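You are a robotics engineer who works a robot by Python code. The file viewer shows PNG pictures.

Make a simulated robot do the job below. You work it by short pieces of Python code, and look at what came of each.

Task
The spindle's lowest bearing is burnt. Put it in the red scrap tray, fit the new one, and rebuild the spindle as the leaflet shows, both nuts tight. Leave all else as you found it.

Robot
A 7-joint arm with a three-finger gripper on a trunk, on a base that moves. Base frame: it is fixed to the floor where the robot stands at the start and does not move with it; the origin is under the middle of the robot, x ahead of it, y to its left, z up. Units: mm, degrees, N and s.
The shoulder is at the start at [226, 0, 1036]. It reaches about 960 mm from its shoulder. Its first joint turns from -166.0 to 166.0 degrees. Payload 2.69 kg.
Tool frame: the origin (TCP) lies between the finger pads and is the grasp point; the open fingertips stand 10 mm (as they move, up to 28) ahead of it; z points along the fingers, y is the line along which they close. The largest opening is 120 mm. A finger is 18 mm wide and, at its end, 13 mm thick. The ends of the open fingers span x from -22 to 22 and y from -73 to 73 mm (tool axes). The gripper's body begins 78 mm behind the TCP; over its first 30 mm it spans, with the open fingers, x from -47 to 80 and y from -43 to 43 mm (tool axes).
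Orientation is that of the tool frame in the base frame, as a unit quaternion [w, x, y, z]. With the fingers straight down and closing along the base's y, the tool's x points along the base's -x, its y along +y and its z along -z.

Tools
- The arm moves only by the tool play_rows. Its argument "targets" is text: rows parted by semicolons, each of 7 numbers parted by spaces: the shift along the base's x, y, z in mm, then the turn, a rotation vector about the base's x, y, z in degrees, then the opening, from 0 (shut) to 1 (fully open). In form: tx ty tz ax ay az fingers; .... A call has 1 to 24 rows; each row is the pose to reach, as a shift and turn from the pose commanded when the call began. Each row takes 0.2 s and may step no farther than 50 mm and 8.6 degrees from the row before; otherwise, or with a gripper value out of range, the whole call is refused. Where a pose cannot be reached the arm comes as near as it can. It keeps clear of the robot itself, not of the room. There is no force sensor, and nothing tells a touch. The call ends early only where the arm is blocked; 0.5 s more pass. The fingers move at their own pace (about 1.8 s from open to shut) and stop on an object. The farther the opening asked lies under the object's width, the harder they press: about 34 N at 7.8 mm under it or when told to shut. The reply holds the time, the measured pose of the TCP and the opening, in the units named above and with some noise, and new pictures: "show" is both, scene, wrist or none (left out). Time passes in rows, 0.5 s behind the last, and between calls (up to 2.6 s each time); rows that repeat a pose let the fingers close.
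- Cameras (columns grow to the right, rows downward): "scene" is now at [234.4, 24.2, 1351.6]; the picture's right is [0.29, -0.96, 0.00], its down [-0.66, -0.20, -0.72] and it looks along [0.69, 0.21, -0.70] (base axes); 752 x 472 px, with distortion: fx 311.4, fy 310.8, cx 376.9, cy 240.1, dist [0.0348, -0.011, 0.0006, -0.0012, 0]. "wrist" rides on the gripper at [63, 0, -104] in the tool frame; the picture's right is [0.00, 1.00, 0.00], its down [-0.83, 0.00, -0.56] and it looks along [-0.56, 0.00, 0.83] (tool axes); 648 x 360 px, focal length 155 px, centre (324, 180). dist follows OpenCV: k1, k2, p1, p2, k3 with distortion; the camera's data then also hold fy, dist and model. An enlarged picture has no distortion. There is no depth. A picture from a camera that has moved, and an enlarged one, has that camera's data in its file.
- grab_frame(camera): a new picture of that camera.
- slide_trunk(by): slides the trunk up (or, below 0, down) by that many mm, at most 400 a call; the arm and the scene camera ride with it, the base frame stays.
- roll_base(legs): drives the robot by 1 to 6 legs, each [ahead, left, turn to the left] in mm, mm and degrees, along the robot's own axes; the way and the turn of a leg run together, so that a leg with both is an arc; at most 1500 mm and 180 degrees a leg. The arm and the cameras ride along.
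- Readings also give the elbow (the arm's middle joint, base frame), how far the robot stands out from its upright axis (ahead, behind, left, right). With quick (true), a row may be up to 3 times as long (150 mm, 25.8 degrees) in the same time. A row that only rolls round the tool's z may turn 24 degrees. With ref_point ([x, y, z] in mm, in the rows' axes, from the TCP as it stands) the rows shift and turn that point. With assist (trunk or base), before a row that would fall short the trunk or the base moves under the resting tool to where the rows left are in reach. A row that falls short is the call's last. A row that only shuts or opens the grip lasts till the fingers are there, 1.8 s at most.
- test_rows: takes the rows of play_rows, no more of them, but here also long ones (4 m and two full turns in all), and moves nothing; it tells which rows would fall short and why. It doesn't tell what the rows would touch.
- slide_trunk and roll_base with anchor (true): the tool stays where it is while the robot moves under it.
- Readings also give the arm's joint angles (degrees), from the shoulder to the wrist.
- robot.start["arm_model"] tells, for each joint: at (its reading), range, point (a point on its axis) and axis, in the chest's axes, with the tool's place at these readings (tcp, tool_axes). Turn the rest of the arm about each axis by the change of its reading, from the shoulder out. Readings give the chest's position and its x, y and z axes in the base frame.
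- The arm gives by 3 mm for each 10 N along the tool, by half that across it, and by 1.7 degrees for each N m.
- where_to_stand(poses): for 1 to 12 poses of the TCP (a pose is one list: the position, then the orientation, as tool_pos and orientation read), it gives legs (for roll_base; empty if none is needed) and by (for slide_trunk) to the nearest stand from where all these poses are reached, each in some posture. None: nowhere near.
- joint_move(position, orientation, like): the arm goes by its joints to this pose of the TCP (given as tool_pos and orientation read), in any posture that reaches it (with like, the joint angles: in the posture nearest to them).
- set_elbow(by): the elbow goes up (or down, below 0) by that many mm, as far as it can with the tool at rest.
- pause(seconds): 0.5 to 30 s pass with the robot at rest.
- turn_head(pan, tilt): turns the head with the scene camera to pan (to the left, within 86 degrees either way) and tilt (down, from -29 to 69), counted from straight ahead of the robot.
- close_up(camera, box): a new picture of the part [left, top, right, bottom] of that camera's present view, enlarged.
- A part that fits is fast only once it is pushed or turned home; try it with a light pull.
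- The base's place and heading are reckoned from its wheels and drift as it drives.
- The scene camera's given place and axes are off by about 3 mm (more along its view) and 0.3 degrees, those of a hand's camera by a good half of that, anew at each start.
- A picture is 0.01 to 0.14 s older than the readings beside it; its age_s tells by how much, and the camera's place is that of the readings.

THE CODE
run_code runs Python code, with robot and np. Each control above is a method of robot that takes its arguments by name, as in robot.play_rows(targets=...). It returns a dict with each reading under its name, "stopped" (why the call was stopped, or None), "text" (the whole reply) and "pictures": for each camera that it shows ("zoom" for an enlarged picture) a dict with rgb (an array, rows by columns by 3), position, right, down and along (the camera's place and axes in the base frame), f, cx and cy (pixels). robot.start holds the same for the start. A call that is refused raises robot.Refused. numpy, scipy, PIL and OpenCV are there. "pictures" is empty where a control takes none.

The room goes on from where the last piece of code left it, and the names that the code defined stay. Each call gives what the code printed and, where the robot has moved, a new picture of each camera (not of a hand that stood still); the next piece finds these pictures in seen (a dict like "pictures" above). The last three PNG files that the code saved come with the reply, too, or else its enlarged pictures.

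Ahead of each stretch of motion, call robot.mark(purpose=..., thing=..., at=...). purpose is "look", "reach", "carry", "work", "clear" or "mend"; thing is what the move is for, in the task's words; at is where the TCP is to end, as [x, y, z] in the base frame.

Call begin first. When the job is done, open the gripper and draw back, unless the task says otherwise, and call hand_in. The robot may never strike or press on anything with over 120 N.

Request:
begin()

```text
The code runs in /workdir/runs/start0.
time_s: 0.0
tool_pos: [528.2, -90.4, 1146.7]
orientation: [0.0, 0.0, 1.0, 0.0]
finger_gap: 120.0
joint angles: [81.4, 114.6, -47.9, 110.5, -48.2, 115.2, -131.5]
elbow: [300.0, -310.1, 1210.4]
trunk travel left (down, up): [-613.0, 0.0]
robot x, y, heading: [-0.2, 0.2, 0.1]
stands out: [580.0, 306.0, 306.0, 384.0]
chest position: [127.4, 0.7, 1035.6]
chest axes: [[1.0, 0.0, 0.0], [0.0, 1.0, 0.0], [0.0, 0.0, 1.0]]
head pan, tilt: [17.1, 44.1]
at 0 s; pictures: scene, wrist
```

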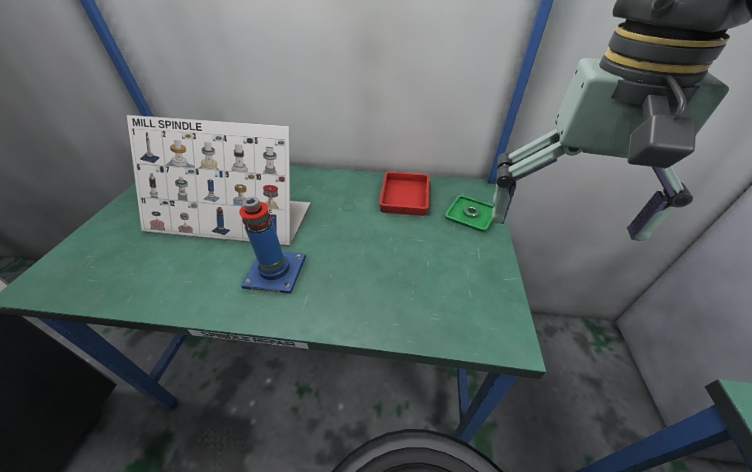

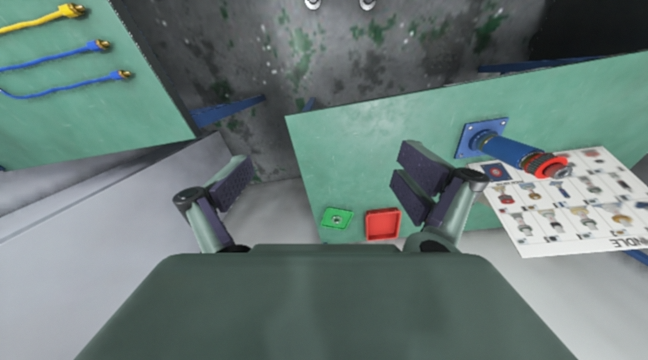

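```python
import json
from PIL import Image
print({k:v for k,v in robot.start.items() if k not in('pictures','text')})
def save(p,n): Image.fromarray(np.asarray(p['rgb']).astype(np.uint8)).save(n)
def cu(cam,box,n):
    r=robot.close_up(camera=cam,box=box); p=r['pictures']['zoom']; save(p,n); return p
p1=cu('scene',[120,105,300,250],'a.png')
p2=cu('scene',[205,185,325,300],'b.png')
p3=cu('scene',[370,160,510,240],'c.png')
print({k:v for k,v in p1.items() if k!='rgb'}, p1['rgb'].shape)
print({k:v for k,v in robot.start['pictures']['scene'].items() if k!='rgb'})
```

```text
{'stopped': None, 'time_s': 0.0, 'tool_pos': [528.2, -90.4, 1146.7], 'orientation': [0.0, 0.0, 1.0, 0.0], 'finger_gap': 120.0, 'joint angles': [81.4, 114.6, -47.9, 110.5, -48.2, 115.2, -131.5], 'elbow': [300.0, -310.1, 1210.4], 'trunk travel left (down, up)': [-613.0, 0.0], 'robot x, y, heading': [-0.2, 0.2, 0.1], 'stands out': [580.0, 306.0, 306.0, 384.0], 'chest position': [127.4, 0.7, 1035.6], 'chest axes': [[1.0, 0.0, 0.0], [0.0, 1.0, 0.0], [0.0, 0.0, 1.0]], 'head pan, tilt': [17.1, 44.1], 'arm_model': {'at': [81.39, 114.6, -47.88, 110.52, -48.16, 115.16, -131.49], 'range': [[-164.0, 164.0], [-66.0, 124.0], [-147.0, 147.0], [2.0, 147.0], [-164.0, 164.0], [-115.0, 115.0], [-172.0, 172.0]], 'point': [[100.0, 0.0, 100.0], [100.0, 0.0, 0.0], [114.7, -97.1, 44.9], [173.4, -310.0, 171.4], [255.6, -256.8, 241.6], [402.4, -91.0, 345.7], [402.4, -91.0, 275.7]], 'axis': [[0.0, 0.0, -1.0], [-0.9887, -0.1497, 0.0], [0.1361, -0.899, 0.4162], [-0.7094, 0.2048, 0.6744], [0.6, 0.6776, 0.4253], [-0.7488, 0.6628, 0.0002], [-0.0001, 0.0002, -1.0]], 'slides': [False, False, False, False, False, False, False], 'tcp': [402.4, -90.9, 110.4], 'tool_axes': [[-1.0, 0.0005, 0.0001], [0.0005, 1.0, 0.0002], [-0.0001, 0.0002, -1.0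]]}}
{'position': array([ 234.4,   24.2, 1351.6]), 'right': array([ 0.2947, -0.9556,  0.    ]), 'down': array([-0.6647, -0.205 , -0.7184]), 'along': array([ 0.6865,  0.2117, -0.6956]), 'f': 1018.1, 'cx': 911.8, 'cy': 439.1, 'age_s': 0.031} (472, 752, 3)
{'position': array([ 234.4,   24.2, 1351.6]), 'right': array([ 0.2947, -0.9556,  0.    ]), 'down': array([-0.6647, -0.205 , -0.7184]), 'along': array([ 0.6865,  0.2117, -0.6956]), 'f': 311.4, 'cx': 376.9, 'cy': 240.1, 'fy': 310.8, 'dist': array([ 0.0348, -0.011 ,  0.0006, -0.0012,  0.    ]), 'model': 'radial', 'age_s': 0.031}
at 0 s; pictures: a.png, b.png, c.png
```

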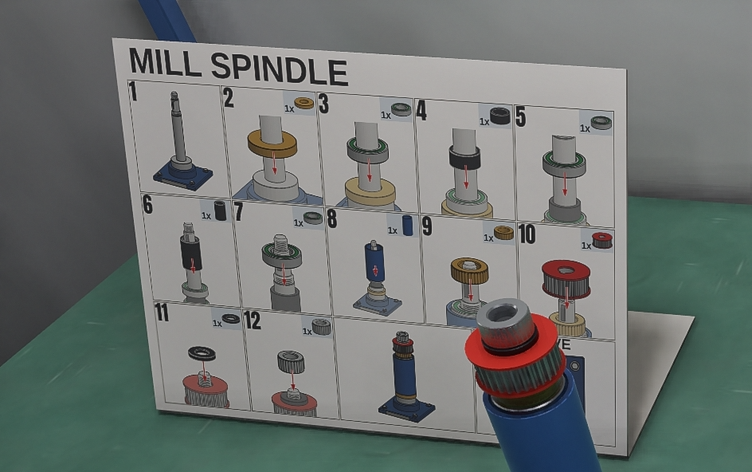

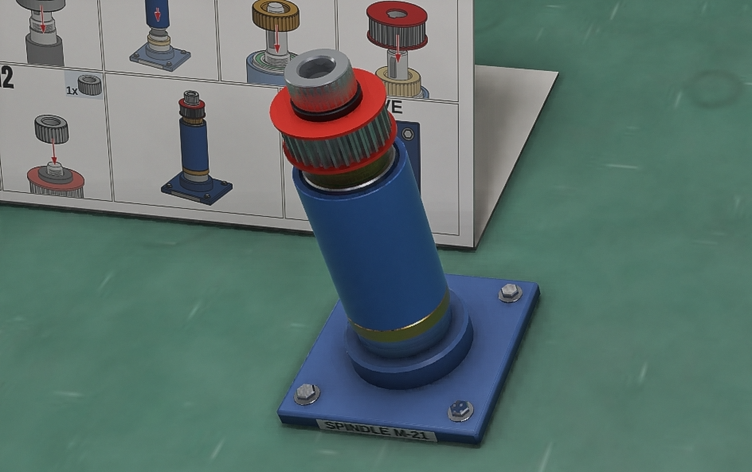

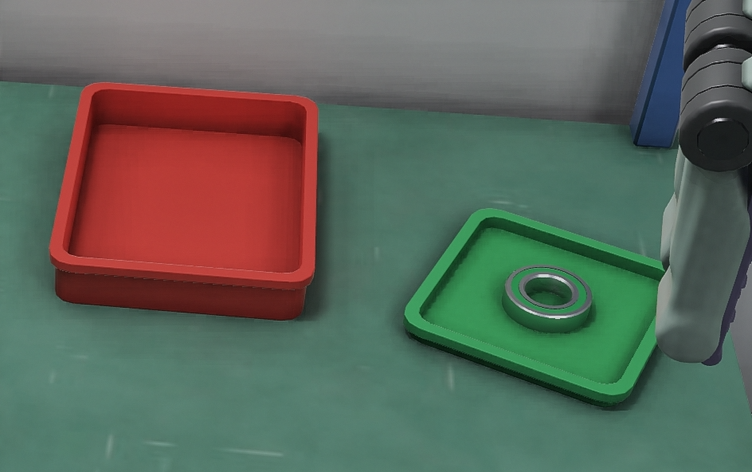

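```python
p1=cu('scene',[128,125,215,180],'a.png')
p2=cu('scene',[205,130,292,185],'b.png')
p3=cu('scene',[130,163,217,218],'c.png')
```

```text
at 0 s; pictures: a.png, b.png, c.png
```

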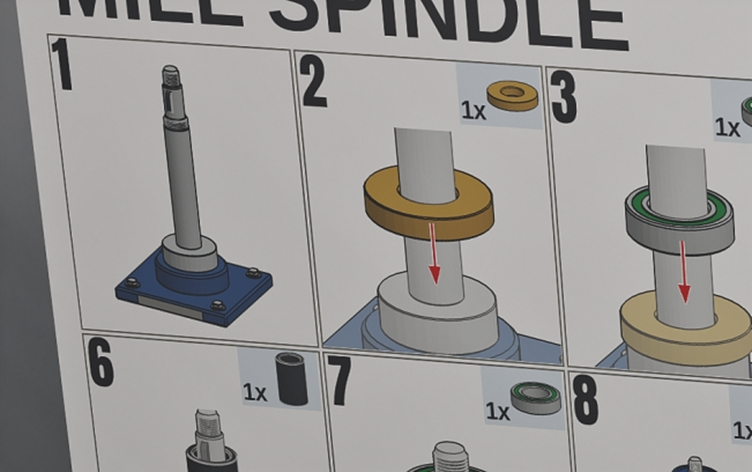

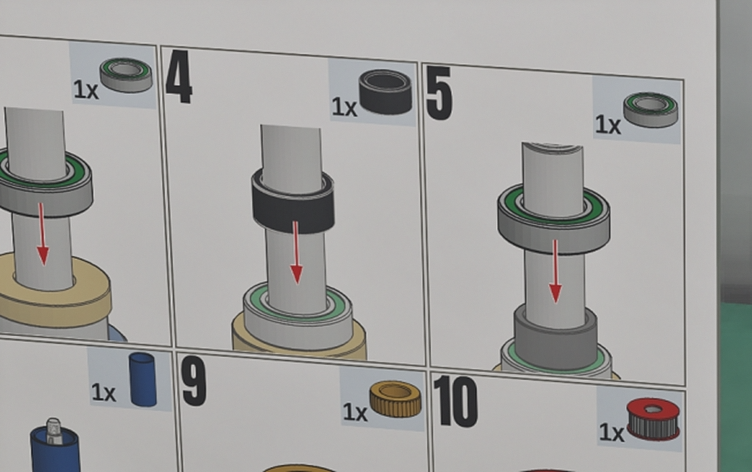

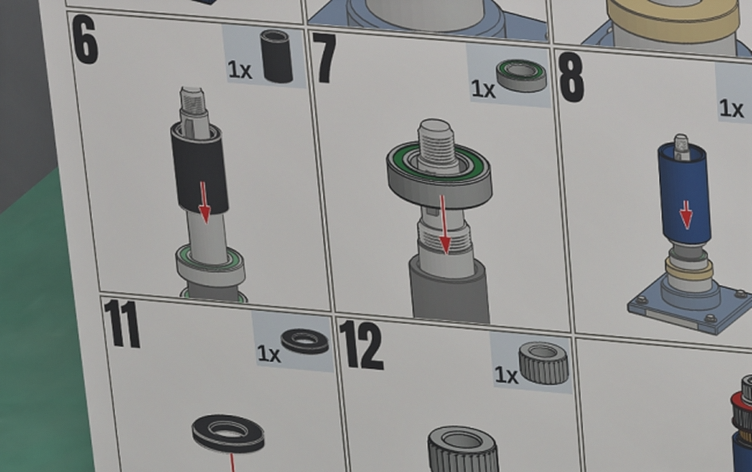

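```python
p1=cu('scene',[205,165,292,220],'a.png')
p2=cu('scene',[135,190,230,245],'b.png')
p3=cu('scene',[215,190,300,245],'c.png')
```

```text
at 0 s; pictures: a.png, b.png, c.png
```

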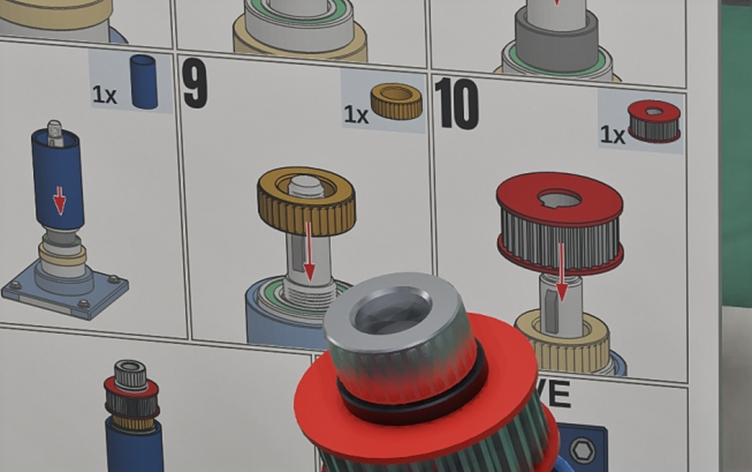

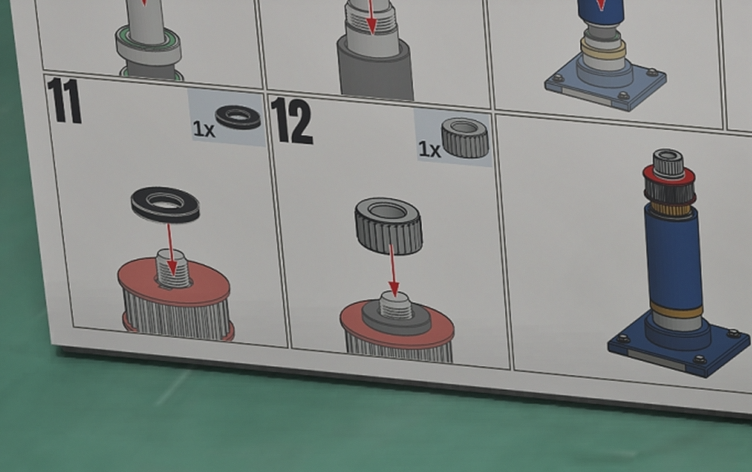

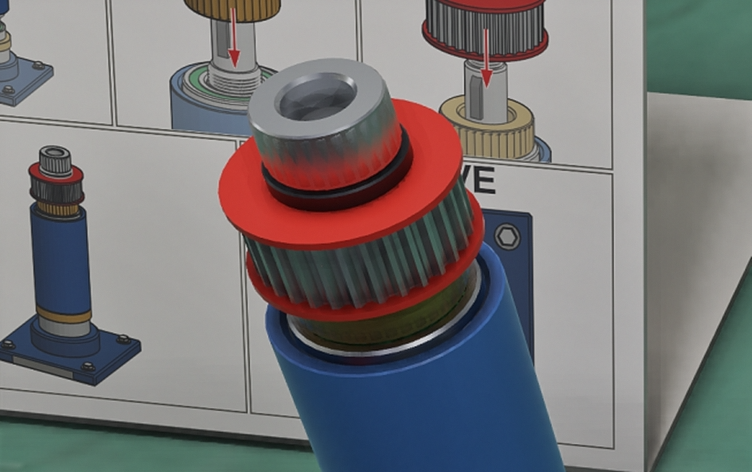

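```python
import cv2
from scipy.spatial.transform import Rotation as Rot
from scipy.optimize import least_squares
def ray(p,u,v):
    if 'dist' in p and p.get('dist') is not None:
        K=np.array([[p['f'],0,p['cx']],[0,p.get('fy',p['f']),p['cy']],[0,0,1]])
        x,y=cv2.undistortPoints(np.array([[[u,v]]],float),K,np.array(p['dist'],float))[0,0]
    else:
        x=(u-p['cx'])/p['f']; y=(v-p['cy'])/p['f']
    d=x*np.array(p['right'])+y*np.array(p['down'])+np.array(p['along'])
    return np.array(p['position'],float), d/np.linalg.norm(d)
def proj(p,X):
    X=np.atleast_2d(np.array(X,float))-np.array(p['position'])
    c=np.stack([X@np.array(p['right']),X@np.array(p['down']),X@np.array(p['along'])],1)
    if 'dist' in p and p.get('dist') is not None:
        K=np.array([[p['f'],0,p['cx']],[0,p.get('fy',p['f']),p['cy']],[0,0,1]])
        return cv2.projectPoints(c,np.zeros(3),np.zeros(3),K,np.array(p['dist'],float))[0][:,0]
    return np.stack([p['cx']+p['f']*c[:,0]/c[:,2],p['cy']+p['f']*c[:,1]/c[:,2]],1)
def tri(*obs):
    A=np.zeros((3,3));b=np.zeros(3);R=[]
    for p,u,v in obs:
        o,d=ray(p,u,v);M=np.eye(3)-np.outer(d,d);A+=M;b+=M@o;R.append((o,M))
    X=np.linalg.solve(A,b)
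    return X,[round(float(np.linalg.norm(M@(X-o))),2) for o,M in R]
def onz(p,u,v,z):
    o,d=ray(p,u,v);return o+d*(z-o[2])/d[2]
np.set_printoptions(precision=2,suppress=True,linewidth=150)
S0=cu('scene',[205,185,325,300],'a.png')
W0=cu('wrist',[445,105,585,195],'b.png')
W1=cu('wrist',[305,190,415,250],'c.png')
print({k:v for k,v in W0.items() if k!='rgb'},W0['rgb'].shape)
```

```text
{'position': array([ 465.7,  -90.9, 1249.8]), 'right': array([-0.,  1., -0.]), 'down': array([0.83, 0.  , 0.56]), 'along': array([ 0.56,  0.  , -0.83]), 'f': 619.4, 'cx': -440.0, 'cy': 300.0, 'age_s': 0.038} (360, 648, 3)
at 0 s; pictures: a.png, b.png, c.png
```

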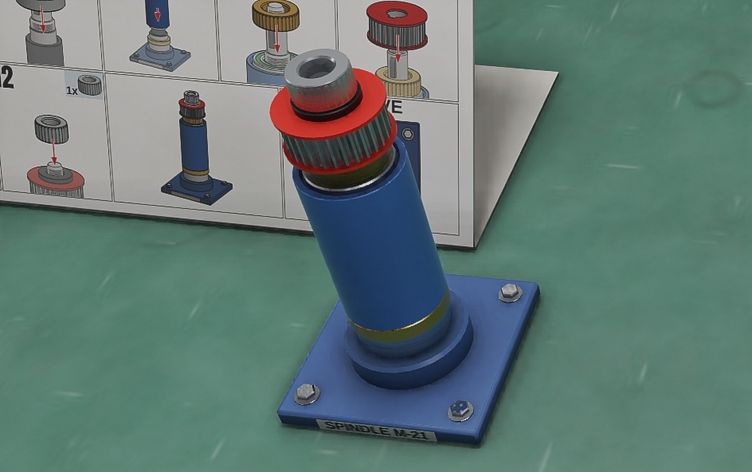

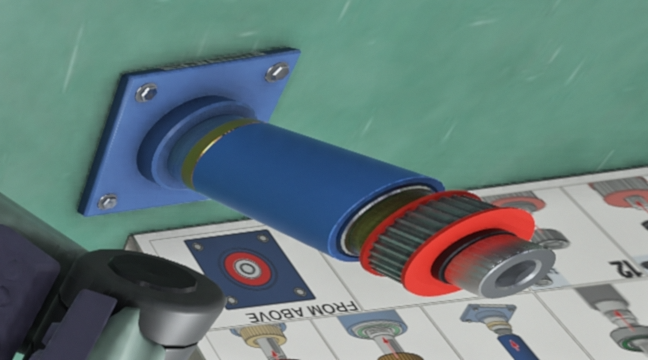

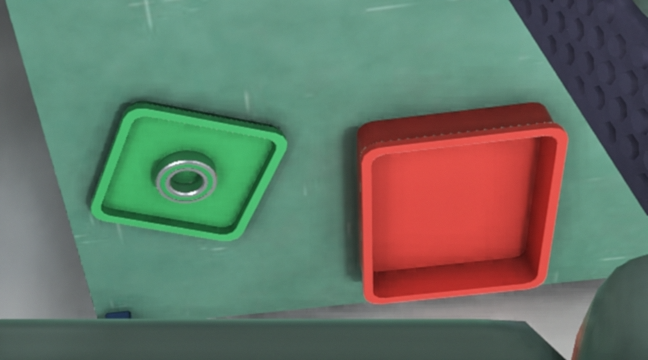

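```python
S1=p3=cu('scene',[370,160,510,240],'c.png')
print('bolt FL',tri((S0,306,391),(W0,279,71)))
print('bolt FR',tri((S0,461,408),(W0,147,92)))
print('bolt BR',tri((S0,510,290),(W0,109,202)))
print('plate FL',tri((S0,278,412),(W0,301,51)))
print('plate FR',tri((S0,481,436),(W0,131,76)))
print('plate BR',tri((S0,540,284),(W0,85,215)))
print('nut top',tri((S0,318,67),(W0,517,273)))
print('new brg',tri((S1,548,291),(W1,186,182)))
print('red FL',tri((S1,54,264),(W1,563,125)))
print('red FR',tri((S1,311,284),(W1,364,151)))
print('red BR',tri((S1,316,100),(W1,367,300)))
print('red BL',tri((S1,88,85),(W1,542,283)))
S=robot.start['pictures']['scene'];W=robot.start['pictures']['wrist']
print('table corner',tri((S,546,371),(W,285,116)))
```

```text
bolt FL (array([579.78, 440.51, 778.99]), [3.27, 3.27])
bolt FR (array([595.01, 350.76, 779.32]), [2.93, 2.93])
bolt BR (array([684.76, 367.08, 779.07]), [2.8, 2.8])
plate FL (array([566.14, 451.69, 773.96]), [2.22, 2.22])
plate FR (array([582.96, 332.57, 778.01]), [1.72, 1.72])
plate BR (array([696.87, 353.47, 777.44]), [2.03, 2.03])
nut top (array([631.19, 402.91, 979.09]), [2.38, 2.38])
new brg (array([1006.55,  -31.29,  773.3 ]), [1.93, 1.93])
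red FL (array([927.79, 228.1 , 790.62]), [2.13, 2.13])
red FR (array([954.29,  92.46, 789.57]), [1.27, 1.27])
red BR (array([1125.68,  121.54,  793.35]), [2.54, 2.54])
red BL (array([1102.96,  259.17,  792.63]), [2.11, 2.11])
table corner (array([ 562.67, -201.29,  776.45]), [2.05, 2.05])
at 0 s; pictures: c.png
```

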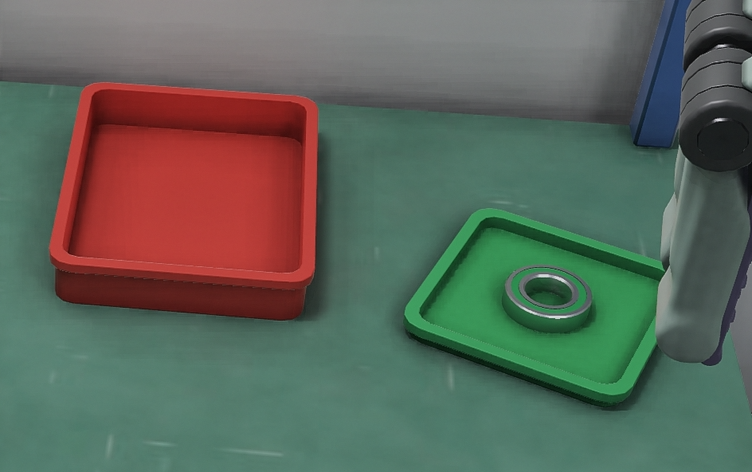

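```python
Sa=cu('scene',[222,194,292,238],'a.png')
Sb=cu('scene',[232,246,312,296],'b.png')
Wf=cu('wrist',[370,125,500,215],'c.png')
print(Sa['f'],Sb['f'],Wf['f'])
print('leaflet BR',onz(S,290,245,763),'BL',onz(S,143,233,763), 'back', onz(S,311,203,763))
print('leaflet TR',tri((S,288,127),(W,521,257)))
print('table edge',onz(S,546,371,763),onz(S,0,306,763),onz(S,497,183,763),onz(S,300,167,763))
```

```text
3343.9 2934.6 619.4
leaflet BR [729.15 419.06 763.  ] BL [654.04 822.5  763.  ] back [913.18 446.63 763.  ]
leaflet TR (array([ 872.43,  445.65, 1019.28]), [2.23, 2.23])
table edge [ 570.97 -204.53  763.  ] [377.24 925.55 763.  ] [1195.58  -98.7   763.  ] [1093.71  576.32  763.  ]
at 0 s; pictures: a.png, b.png, c.png
```

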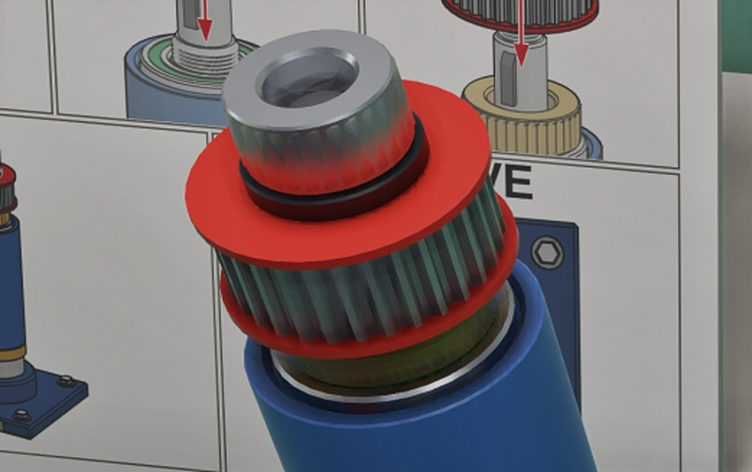

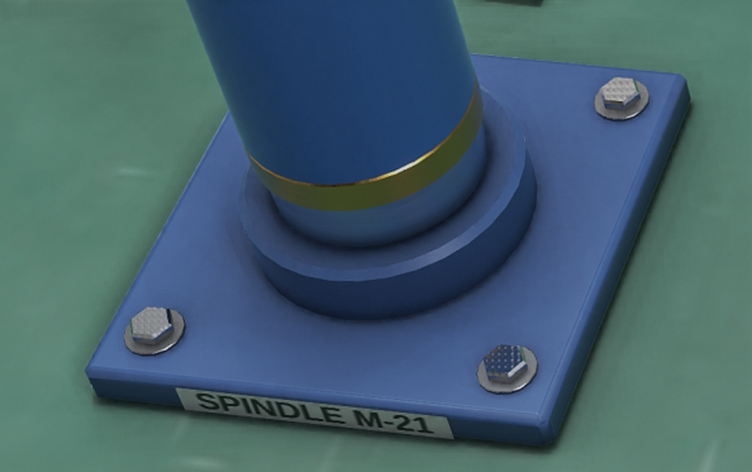

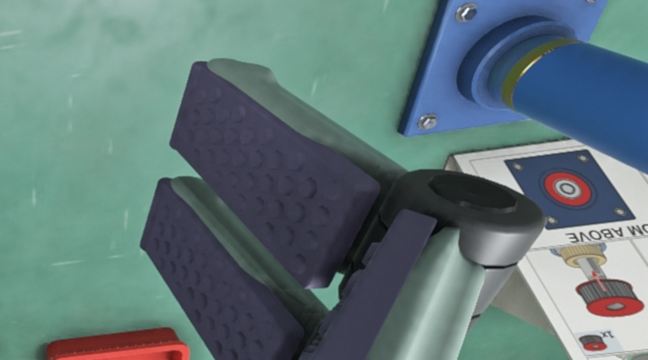

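```python
def circ(c,r,z,n=720):
    a=np.linspace(0,2*np.pi,n,endpoint=False)
    return np.stack([c[0]+r*np.cos(a),c[1]+r*np.sin(a),np.full(n,z)],1)
def cres(p,pts,c,r,z):
    # radial residual (mm) of picture points on plane z
    return np.array([np.linalg.norm(onz(p,u,v,z)[:2]-np.array(c))-r for u,v in pts])
def fit_rz(p,pts,c,r0,z0):
    s=least_squares(lambda x:cres(p,pts,c,x[0],x[1]),[r0,z0]);return s.x,np.abs(s.fun).max()
def fit_xyr(p,pts,z):
    c0=np.mean([onz(p,u,v,z) for u,v in pts],0)
    s=least_squares(lambda x:cres(p,pts,x[:2],x[2],z),[c0[0],c0[1],15]);return s.x,np.abs(s.fun).max()
def overlay(p,curves,name,scale=2):
    im=cv2.resize(np.ascontiguousarray(p['rgb']).astype(np.uint8),None,fx=scale,fy=scale,interpolation=cv2.INTER_CUBIC)
    for C in curves:
        q=proj(p,C)
        for u,v in q:
            U,V=int(round((u+.5)*scale-.5)),int(round((v+.5)*scale-.5))
            if 0<=U<im.shape[1] and 0<=V<im.shape[0]: im[V,U]=(255,255,0)
    Image.fromarray(im).save(name)
nut=[(222,92),(240,55),(310,30),(380,42),(398,70),(370,108),(300,128),(245,120)]
print(fit_xyr(Sa,nut,979))
c=fit_xyr(Sa,nut,979)[0][:2]
boss=[(241,215),(262,257),(340,280),(420,265),(490,220),(526,160),(510,110)]
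for z in (785,790,795): print(z,fit_xyr(Sb,boss,z))
for nm,p,pts,r,z in [('nut bot',Sa,[(243,165),(270,189),(310,195),(370,178),(412,140)],14,965),
 ('washer top',Sa,[(239,165),(262,195),(310,203),(380,184),(424,135)],15,963),
 ('washer bot',Sa,[(246,195),(270,214),(315,220),(385,200),(429,155)],15,960),
 ('flange top',Sa,[(186,190),(215,240),(300,263),(400,240),(470,190),(491,140),(460,97)],25,960),
 ('flange low bot',Sa,[(221,295),(255,340),(340,358),(430,335),(500,285),(519,240)],25,935),
 ('housing top',Sa,[(245,355),(275,405),(360,425),(450,402),(520,352),(544,300)],25,920),
 ('housing in',Sa,[(259,350),(285,393),(360,413),(440,394),(505,350),(529,300)],23,920),
 ('brg out',Sa,[(271,365),(295,392),(360,403),(430,388),(495,342),(514,300)],21,920),
 ('ring top',Sb,[(252,160),(285,180),(335,185),(400,170),(455,130),(477,90)],25,815),
 ('ring bot',Sb,[(265,185),(295,206),(340,211),(405,196),(460,158),(483,115)],25,808),
 ('collar bot',Sb,[(277,210),(305,238),(355,247),(420,232),(470,192),(487,150)],22,795),
 ('boss top',Sb,boss,30,790),
 ('boss bot',Sb,[(260,275),(295,307),(365,320),(450,300),(515,250),(536,200)],30,775)]:
    print(nm,fit_rz(p,pts,c,r,z))
```

```text
(array([634.45, 406.07,  15.53]), np.float64(0.9194852446333073))
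785 (array([639.85, 411.85,  35.91]), np.float64(0.803094059231249))
790 (array([636.27, 408.43,  35.6 ]), np.float64(0.7960071013913534))
795 (array([632.7 , 405.01,  35.28]), np.float64(0.7889201437047717))
nut bot (array([ 15.86, 964.62]), np.float64(0.7373251262772307))
washer top (array([ 16.82, 963.26]), np.float64(0.3740563200538638))
washer bot (array([ 17.36, 959.8 ]), np.float64(0.6510785965088601))
flange top (array([ 27.5 , 958.19]), np.float64(0.5381496637912058))
flange low bot (array([ 27.83, 935.33]), np.float64(0.603414916541027))
housing top (array([ 28.35, 918.84]), np.float64(0.6879996853949422))
housing in (array([ 25.56, 919.34]), np.float64(0.6432411805567249))
brg out (array([ 23.72, 920.14]), np.float64(1.186557756889112))
ring top (array([ 29.29, 820.75]), np.float64(0.28299135100986916))
ring bot (array([ 28.66, 810.8 ]), np.float64(0.6304660183017283))
collar bot (array([ 26.69, 795.07]), np.float64(0.6980481100545113))
boss top (array([ 35.38, 792.92]), np.float64(1.2077952794420739))
boss bot (array([ 36.13, 778.05]), np.float64(0.7697859632413611))
at 0 s; pictures: none, as the robot has not moved
```

```python
AM=robot.start['arm_model']
q0=np.array(AM['at']);RNG=np.array(AM['range']);PT=np.array(AM['point']);AX=np.array(AM['axis']);AX/=np.linalg.norm(AX,axis=1)[:,None]
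T0p=np.array(AM['tcp']);T0R=Rot.from_matrix(np.array(AM['tool_axes']).T).as_matrix()
def fk(q):
    R=np.eye(3);t=np.zeros(3);pts=[]
    for i in range(7):
        pts.append(R@PT[i]+t)
        Ri=Rot.from_rotvec(AX[i]*np.radians(q[i]-q0[i])).as_matrix()
        t=R@(PT[i]-Ri@PT[i])+t;R=R@Ri
    return R@T0p+t,R@T0R,np.array(pts)
def Rt(yaw,tilt=0.0):
    # yaw: azimuth of tool +x (camera side); tilt: body leans toward the camera side
    R=Rot.from_euler('z',yaw,degrees=True)*Rot.from_euler('y',tilt,degrees=True)*Rot.from_euler('x',180,degrees=True)
    return R.as_matrix()
def ik(p,R,chest,qi,w=0.02):
    def f(q):
        a,b,_=fk(q)
        return np.r_[a+chest-p,Rot.from_matrix(b@R.T).as_rotvec()*300,w*(q-qi)]
    s=least_squares(f,np.clip(qi,RNG[:,0]+1.01,RNG[:,1]-1.01),bounds=(RNG[:,0]+1,RNG[:,1]-1))
    return s.x,np.linalg.norm(s.fun[:6])
print(Rt(180),Rt(-90,35))
for dx,dy in[(120,0),(150,30)]:
    ch=np.array([126+dx,dy,1035.6]);print('stand',dx,dy)
    for nm,p,R in[('nut',[632,403,992],Rt(90)),('high',[632,403,1095],Rt(50)),('low',[632,403,900],Rt(50)),('park',[650,200,790],Rt(50)),('park2',[750,100,790],Rt(50)),('new',[1007,-31,795],Rt(90)),('newT',[1007,-31,795],Rt(-150,35)),('tiltlow',[632,390,845],Rt(-80,35)),('tilthigh',[632,390,1010],Rt(-80,35)),('tiltlow2',[632,390,845],Rt(-130,35)),('tilthigh2',[632,390,1010],Rt(-130,35)),('red',[1000,165,800],Rt(-130,35))]:
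        best=None
        for j7 in(-130,0,130):
            qi=q0.copy();qi[6]=j7
            q,e=ik(np.array(p,float),R,ch,qi)
            if best is None or e<best[1]-0.1:best=(q,e)
        print(nm,best[0].round(0),round(best[1],1),'elbow',(fk(best[0])[2][3]+ch).round(0))
Ga=cu('scene',[480,0,752,260],'a.png')
```

```text
[[-1.  0.  0.]
 [ 0.  1.  0.]
 [ 0.  0. -1.]] [[ 0.   -1.   -0.  ]
 [-0.82 -0.    0.57]
 [-0.57  0.   -0.82]]
stand 120 0
nut [ -1. 123. -90.  97. -57.  86.   7.] 0.0 elbow [ 647.   42. 1232.]
high [ -4. 123. -79.  86. -57. 102.  46.] 0.0 elbow [ 641.   54. 1238.]
low [ -3. 119. -99. 103. -63.  77.  50.] 0.0 elbow [ 662.   49. 1204.]
park [ 32.  85. -89. 131. -94.  94.  49.] 0.0 elbow [ 669. -160. 1003.]
park2 [ 47.  86. -89. 121. -93.  93.  24.] 0.0 elbow [ 619. -237. 1011.]
new [ 32.  89. -90.  59. -91.  90. -63.] 0.0 elbow [ 670. -162. 1032.]
newT [  43.  117. -130.   91.  -50.   20.  171.] 0.0 elbow [ 604. -207. 1181.]
tiltlow [  16.  123. -110.  124.  -62.   23.  170.] 0.1 elbow [ 652.  -54. 1222.]
tilthigh [ 26. 123. -82. 117. -50.  47. 167.] 0.0 elbow [ 629. -102. 1236.]
tiltlow2 [  11.   87.  -88.  133. -124.   83. -107.] 0.0 elbow [ 705.  -37. 1016.]
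tilthigh2 [  15.  112.  -71.  127.  -94.   77. -111.] 0.0 elbow [ 674.  -51. 1180.]
red [  17.  123. -145.   87.   -6.   18.  133.] 0.0 elbow [ 656.  -74. 1207.]
stand 150 30
nut [  4. 123. -85. 106. -57.  86.  12.] 0.0 elbow [ 678.   44. 1234.]
high [  2. 123. -73.  95. -55. 101.  52.] 0.0 elbow [ 673.   55. 1240.]
low [  2. 123. -98. 112. -61.  72.  53.] 0.0 elbow [ 681.   57. 1228.]
park [ 37.  84. -90. 138. -94.  95.  51.] 0.0 elbow [ 682. -159.  999.]
park2 [ 53.  86. -90. 128. -93.  93.  24.] 0.0 elbow [ 619. -237. 1009.]
new [ 40.  89. -90.  69. -91.  90. -61.] 0.0 elbow [ 675. -174. 1032.]
newT [  50.  118. -128.   96.  -54.   19.  171.] 0.0 elbow [ 607. -205. 1185.]
tiltlow [  26.  102.  -95.  132.  -90.   44. -171.] 6.0 elbow [ 709.  -92. 1108.]
tilthigh [  16.   83.  -57.  125.  -82.   86. -171.] 0.0 elbow [ 730.  -40. 1011.]
tiltlow2 [  14.   86.  -88.  141. -125.   86. -103.] 0.0 elbow [ 733.  -21. 1014.]
tilthigh2 [  19.  114.  -68.  133.  -91.   76. -107.] 0.0 elbow [ 692.  -44. 1195.]
red [  27.  123. -137.   95.  -23.   17.  145.] 0.1 elbow [ 668.  -92. 1210.]
at 0 s; pictures: a.png
```

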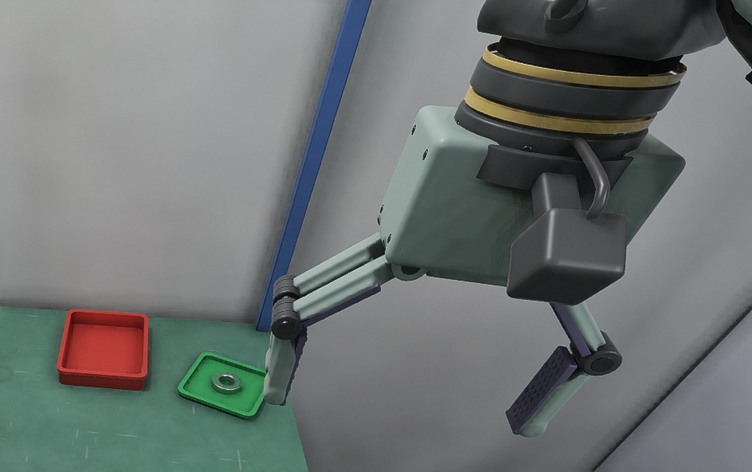

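```python
robot.mark(purpose='reach',thing='top nut of the spindle',at=[632,403,992])
r=robot.roll_base(legs=[[120,0,0]])
print(r['text'])
SC=r['pictures']['scene']
print(proj(SC,[[633,404,979],[633,404,780],[1007,-31,775]]))
```

```text
time_s: 1.7
tool_pos: [647.1, -91.5, 1145.9]
orientation: [0.0, 0.0, 1.0, 0.0]
finger_gap: 120.0
joint angles: [81.4, 114.6, -47.9, 110.5, -48.2, 115.2, -131.5]
elbow: [419.7, -311.7, 1208.8]
trunk travel left (down, up): [-613.0, 0.0]
robot x, y, heading: [116.9, -1.3, 0.2]
stands out: [580.0, 306.0, 306.0, 384.0]
chest position: [244.4, -0.4, 1036.1]
chest axes: [[1.0, -0.0002, 0.0003], [0.0002, 1.0, 0.0], [-0.0003, 0.0, 1.0]]
head pan, tilt: [17.1, 44.1]
[[210.58 242.42]
 [245.12 308.81]
 [467.98 236.79]]
at 2 s; pictures: scene, wrist
```

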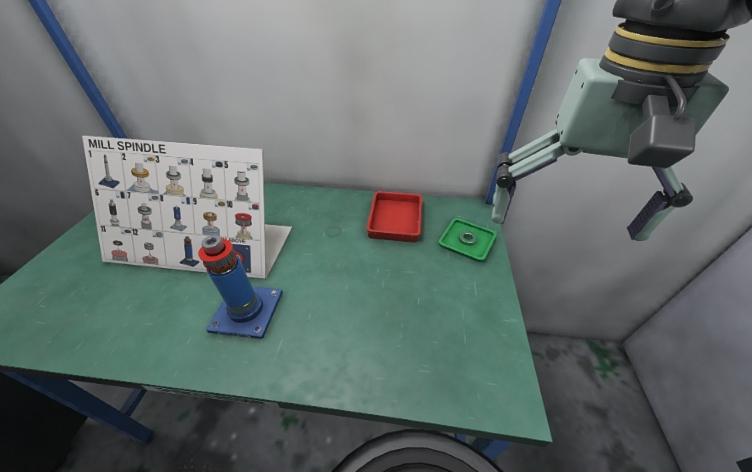

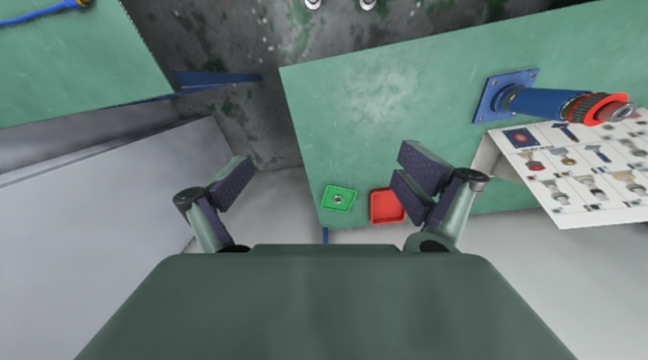

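```python
r=robot.grab_frame(camera='wrist');print(r['text'],list(r.keys()))
for i in range(5):
    r=robot.grab_frame(camera='wrist');p=r['pictures']['wrist'];print(r.get('tool_pos'),r.get('orientation'),p['position'],np.array(p['along']).round(4).tolist())
for i in range(3):
    r=robot.grab_frame(camera='scene');p=r['pictures']['scene'];print(p['position'],np.array(p['along']).round(4).tolist())
def zoom_at(cam,X,half,name=None,base=None):
    b=robot.grab_frame(camera=cam)['pictures'][cam] if base is None else base
    u,v=proj(b,X)[0];H,Wd=b['rgb'].shape[:2];hv=half*H/Wd
    u=min(max(u,half),Wd-half);v=min(max(v,hv),H-hv)
    p=robot.close_up(camera=cam,box=[int(round(u-half)),int(round(v-hv)),int(round(u+half)),int(round(v+hv))])['pictures']['zoom']
    if name: save(p,name)
    return p
Sa1=zoom_at('scene',[633,404,950],50,'a.png')
Sb1=zoom_at('scene',[633,404,800],55,'b.png')
Wa1=zoom_at('wrist',[633,404,900],90,'c.png')
```

```text
taken ['stopped', 'text', 'taken', 'pictures']
None None [ 583.5  -93.6 1250.9] [0.5555, 0.0018, -0.8315]
None None [ 583.5  -93.6 1250.9] [0.5555, 0.0018, -0.8315]
None None [ 583.5  -93.6 1250.9] [0.5555, 0.0018, -0.8315]
None None [ 583.5  -93.6 1250.9] [0.5555, 0.0018, -0.8315]
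None None [ 583.5  -93.6 1250.9] [0.5555, 0.0018, -0.8315]
[ 353.1   23.7 1351.6] [0.6868, 0.2116, -0.6954]
[ 353.1   23.7 1351.6] [0.6868, 0.2116, -0.6954]
[ 353.1   23.7 1351.6] [0.6868, 0.2116, -0.6954]
at 2 s; pictures: a.png, b.png, c.png
```

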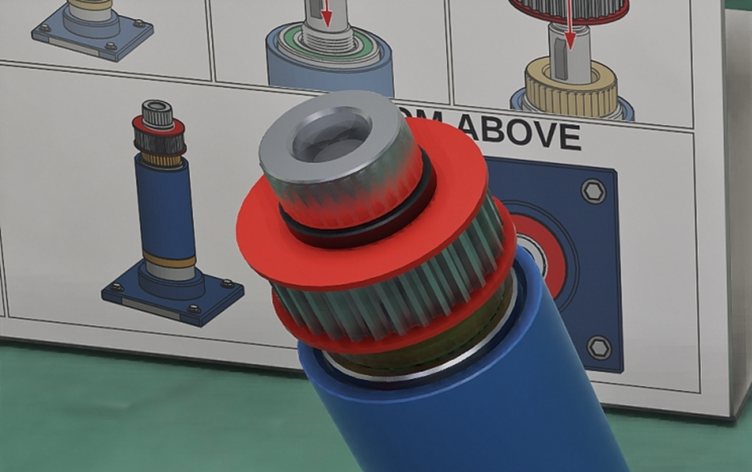

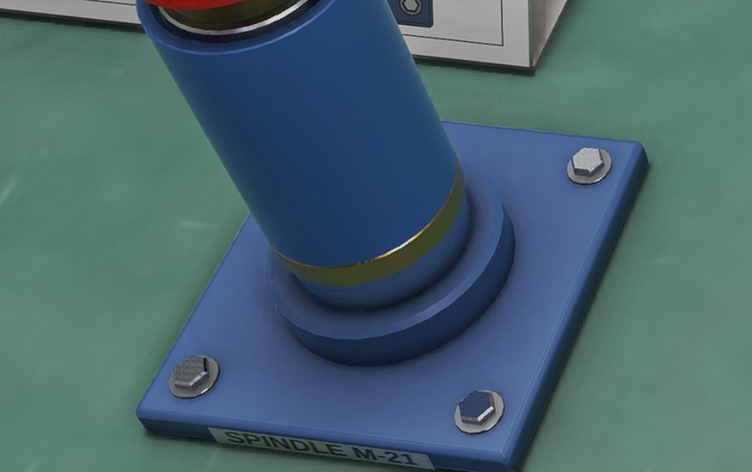

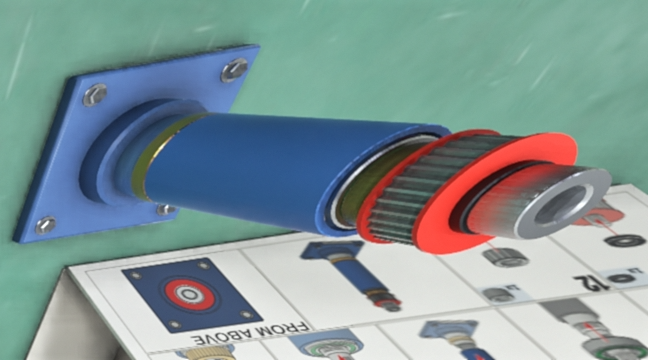

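```python
print('nut top',tri((Sa1,330,136),(Wa1,564,205)))
print('FL',tri((Sb1,191,371),(Wa1,235,68)),'FR',tri((Sb1,477,405),(Wa1,95,95)),'BR',tri((Sb1,587,158),(Wa1,46,225)))
class St: pass
C=St(); C.p=np.array([646.3,-91.7,1146.5]); C.yaw=180.0; C.tilt=0.0; C.g=120.0
LOG=[]
def pose_rows(poses):
    R0=Rt(C.yaw,C.tilt);rows=[];prev=np.zeros(3)
    for p,yaw,tilt,g in poses:
        rv=Rot.from_matrix(Rt(yaw,tilt)@R0.T).as_rotvec(degrees=True)
        n=np.linalg.norm(rv)
        cands=[rv]
        ax=rv/n if n>1e-6 else (prev/np.linalg.norm(prev) if np.linalg.norm(prev)>1e-6 else None)
        if ax is not None: cands+=[rv-360*ax,rv+360*ax]
        rv=min(cands,key=lambda c:np.linalg.norm(c-prev));prev=rv
        d=np.array(p)-C.p
        rows.append('%.2f %.2f %.2f %.3f %.3f %.3f %.4f'%(*d,*rv,min(1,max(0,g/120))))
    return '; '.join(rows)
def path(wps,v=40,w=8.3,blend=0,ease=True,nmin=1):
    # wps: list of (p,yaw,tilt,g); rounded corners, eased ends
    P=[np.r_[C.p,C.yaw,C.tilt,C.g]]+[np.r_[p,y,t,g] for p,y,t,g in wps]
    vs=v if hasattr(v,'__len__') else [v]*len(wps)
    dense=[P[0]];cost=[0]
    for (a,b),vv in zip(zip(P[:-1],P[1:]),vs):
        L=max(np.linalg.norm(b[:3]-a[:3])/vv,np.hypot(b[3]-a[3],b[4]-a[4])/w,abs(b[5]-a[5])/13,1e-3)
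        n=max(2,int(L*20))
        for k in range(1,n+1): dense.append(a+(b-a)*k/n);cost.append(cost[-1]+L/n)
    D=np.array(dense);c=np.array(cost);T=c[-1]
    def at(s): return np.array([np.interp(s,c,D[:,i]) for i in range(6)])
    if ease:
        N=max(nmin,int(np.ceil(T+1.0)));sp=np.ones(N)
        if N>=3: sp[0]=sp[-1]=0.5
        S_=np.cumsum(sp)/sp.sum()*T
    else:
        N=max(nmin,int(np.ceil(T)));S_=np.arange(1,N+1)/N*T
    out=[]
    for s in S_:
        b=min(blend,s,T-s)
        x=np.mean([at(s+o) for o in np.linspace(-b,b,9)],0) if b>0 else at(s)
        out.append((x[:3],x[3],x[4],x[5]))
    return out
def play(poses,show='none',**k):
    global last
    for i in range(0,len(poses),24):
        ch=poses[i:i+24]
        r=robot.play_rows(targets=pose_rows(ch),show=show if i+24>=len(poses) else 'none',**k);last=r
        if r['stopped']:
            print('STOPPED',r['text']);raise RuntimeError('stopped')
        p,y,t,g=ch[-1];C.p=np.array(p,float);C.yaw=y;C.tilt=t;C.g=g
        q=r['orientation'];Rm=Rot.from_quat([q[1],q[2],q[3],q[0]]).as_matrix()
        er=Rot.from_matrix(Rm@Rt(y,t).T).as_rotvec(degrees=True)
        LOG.append(dict(p=C.p.copy(),yaw=y,tilt=t,g=g,r={a:b for a,b in r.items() if a!='pictures'}))
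    print('t',r['time_s'],'cmd',C.p,round(C.yaw,1),round(C.tilt,1),'dpos',np.array(r['tool_pos'])-C.p,'drot',er,'gap',r['finger_gap'],'q',r['joint angles'],'chest z',r['chest position'][2])
    return r
def test(poses):
    r=robot.test_rows(targets=pose_rows(poses[:24]));print(r['text'])
ps=path([([633,403,1045],-62,0,60)],w=25)
print(len(ps));test(ps)
```

```text
nut top (array([632.47, 401.38, 979.86]), [2.43, 2.43])
FL (array([580.24, 436.67, 781.44]), [4.48, 4.48]) FR (array([596.47, 349.26, 780.15]), [4.15, 4.15]) BR (array([685.35, 364.5 , 780.43]), [4.53, 4.53])
14
every row is in reach
at 2 s; pictures: scene, wrist
```

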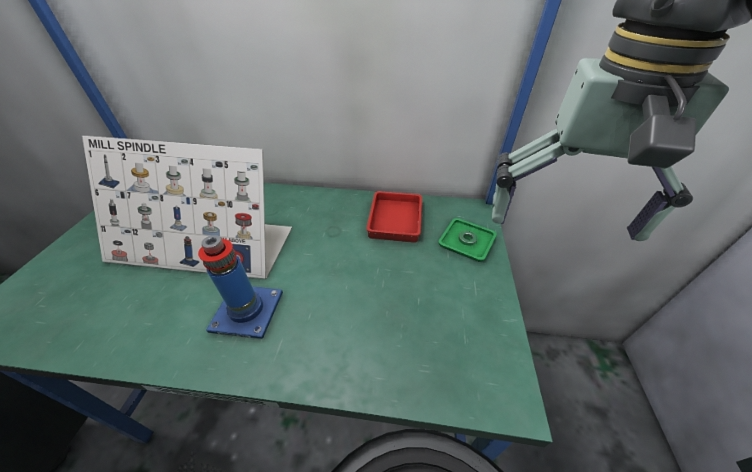

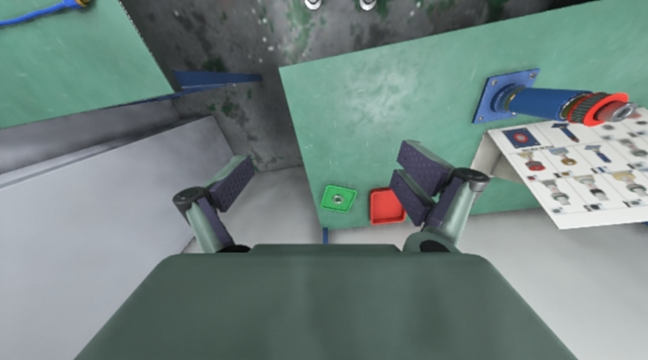

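```python
robot.mark(purpose='reach',thing='top nut',at=[632,403,992])
ps=path([([632.5,402.5,1040],-55,0,52)],w=11)
print(len(ps))
r=play(ps,quick=True)
Sa2=zoom_at('scene',[633,404,1000],80,'a.png')
Wa2=zoom_at('wrist',[633,404,975],70,'b.png')
```

```text
23
t 6.8 cmd [ 632.5  402.5 1040. ] -55.0 0.0 dpos [1.4 0.6 0.4] drot [-0.36  0.06 -0.28] gap 52.1 q [-2.8, 117.5, -79.9, 91.7, -61.7, 98.4, 154.4] chest z 1036.3
at 7 s; pictures: scene, wrist, a.png, b.png
```

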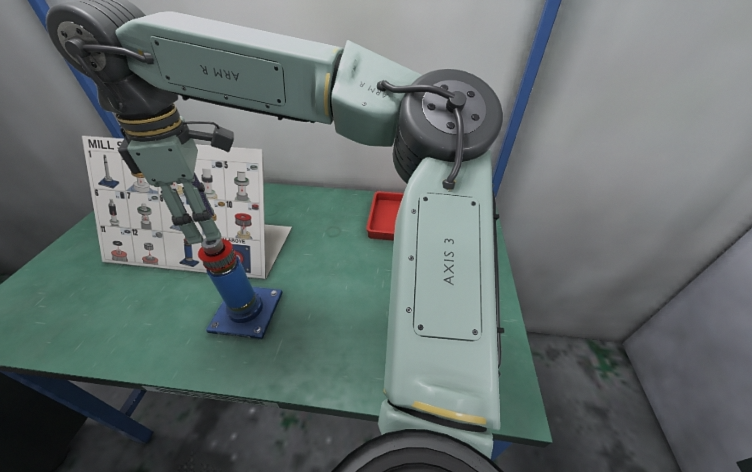

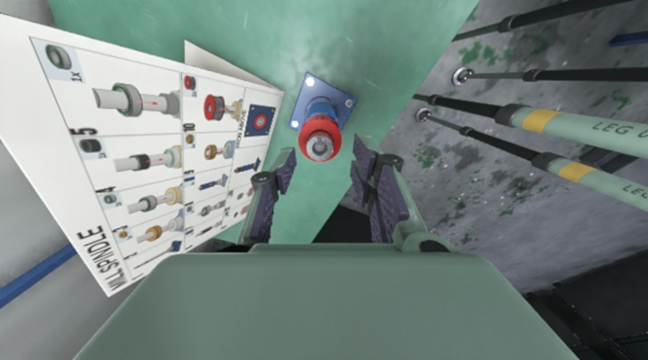

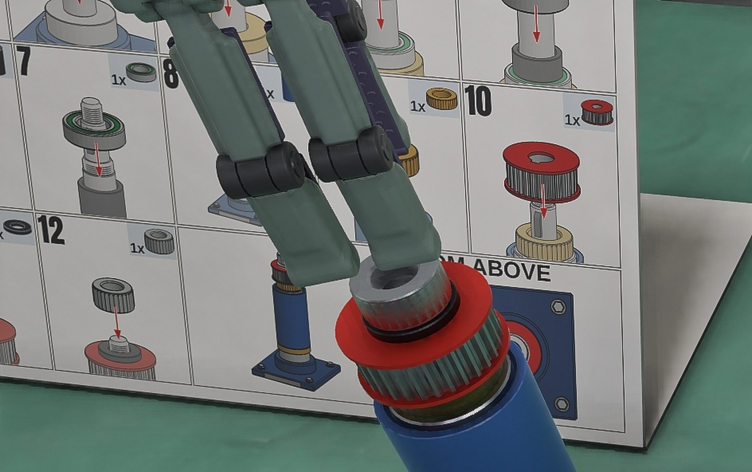

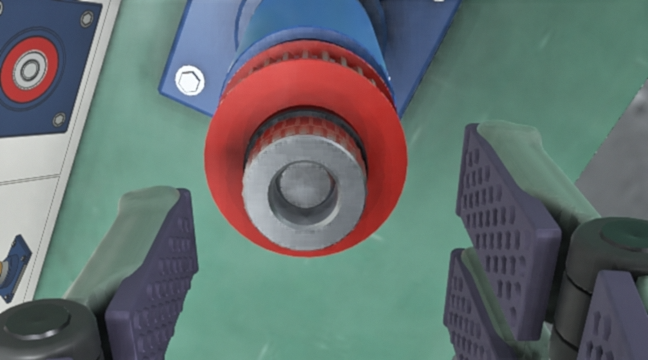

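```python
print({k:(np.array(v).round(4).tolist()) for k,v in Wa2.items() if k!='rgb'})
a=np.radians(33.75)
WC=St();WC.p=np.array([63.,0,-104]);WC.R=np.array([[0,1,0],[-np.cos(a),0,-np.sin(a)],[-np.sin(a),0,np.cos(a)]])
def intool(p):
    d=dict(p);d['position']=WC.p.copy();d['right'],d['down'],d['along']=WC.R;return d
def incmd(p,P=None,yaw=None,tilt=None):
    R=Rt(C.yaw if yaw is None else yaw,C.tilt if tilt is None else tilt);P=C.p if P is None else P
    d=dict(p);d['position']=P+R@WC.p;d['right'],d['down'],d['along']=(R@WC.R.T).T;return d
def ony(p,u,v,y):
    o,d=ray(p,u,v);return o+d*(y-o[1])/d[1]
T=intool(Wa2)
for u,v,y in[(468,124,26),(457,212,26),(452,249,26),(444,322,26),(191,189,-26),(198,272,-26)]: print(ony(T,u,v,y))
def big(p,name,box=None,s=3):
    im=np.ascontiguousarray(p['rgb']).astype(np.uint8)
    if box: im=im[box[1]:box[3],box[0]:box[2]]
    Image.fromarray(cv2.resize(im,None,fx=s,fy=s,interpolation=cv2.INTER_CUBIC)).save(name)
Wz=zoom_at('wrist',[633,404,975],54,'a.png');big(Wz,'a.png',s=2)
Sz=zoom_at('scene',[633,404,1085],70,'b.png');big(Sz,'b.png',s=2)
print(Wz['f'])
```

```text
{'position': [671.1, 351.2, 1143.9], 'right': [-0.8185, -0.5744, 0.0042], 'down': [-0.4763, 0.6829, 0.5538], 'along': [-0.321, 0.4513, -0.8326], 'f': 716.7, 'cx': 324.0, 'cy': 339.7, 'age_s': 0.051}
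[23.49 26.   25.23]
[ 5.92 26.   26.36]
[-2.56 26.   27.28]
[-20.08  26.    27.25]
[  9.66 -26.    28.86]
[ -7.55 -26.    26.73]
929.1
at 7 s; pictures: a.png, b.png
```

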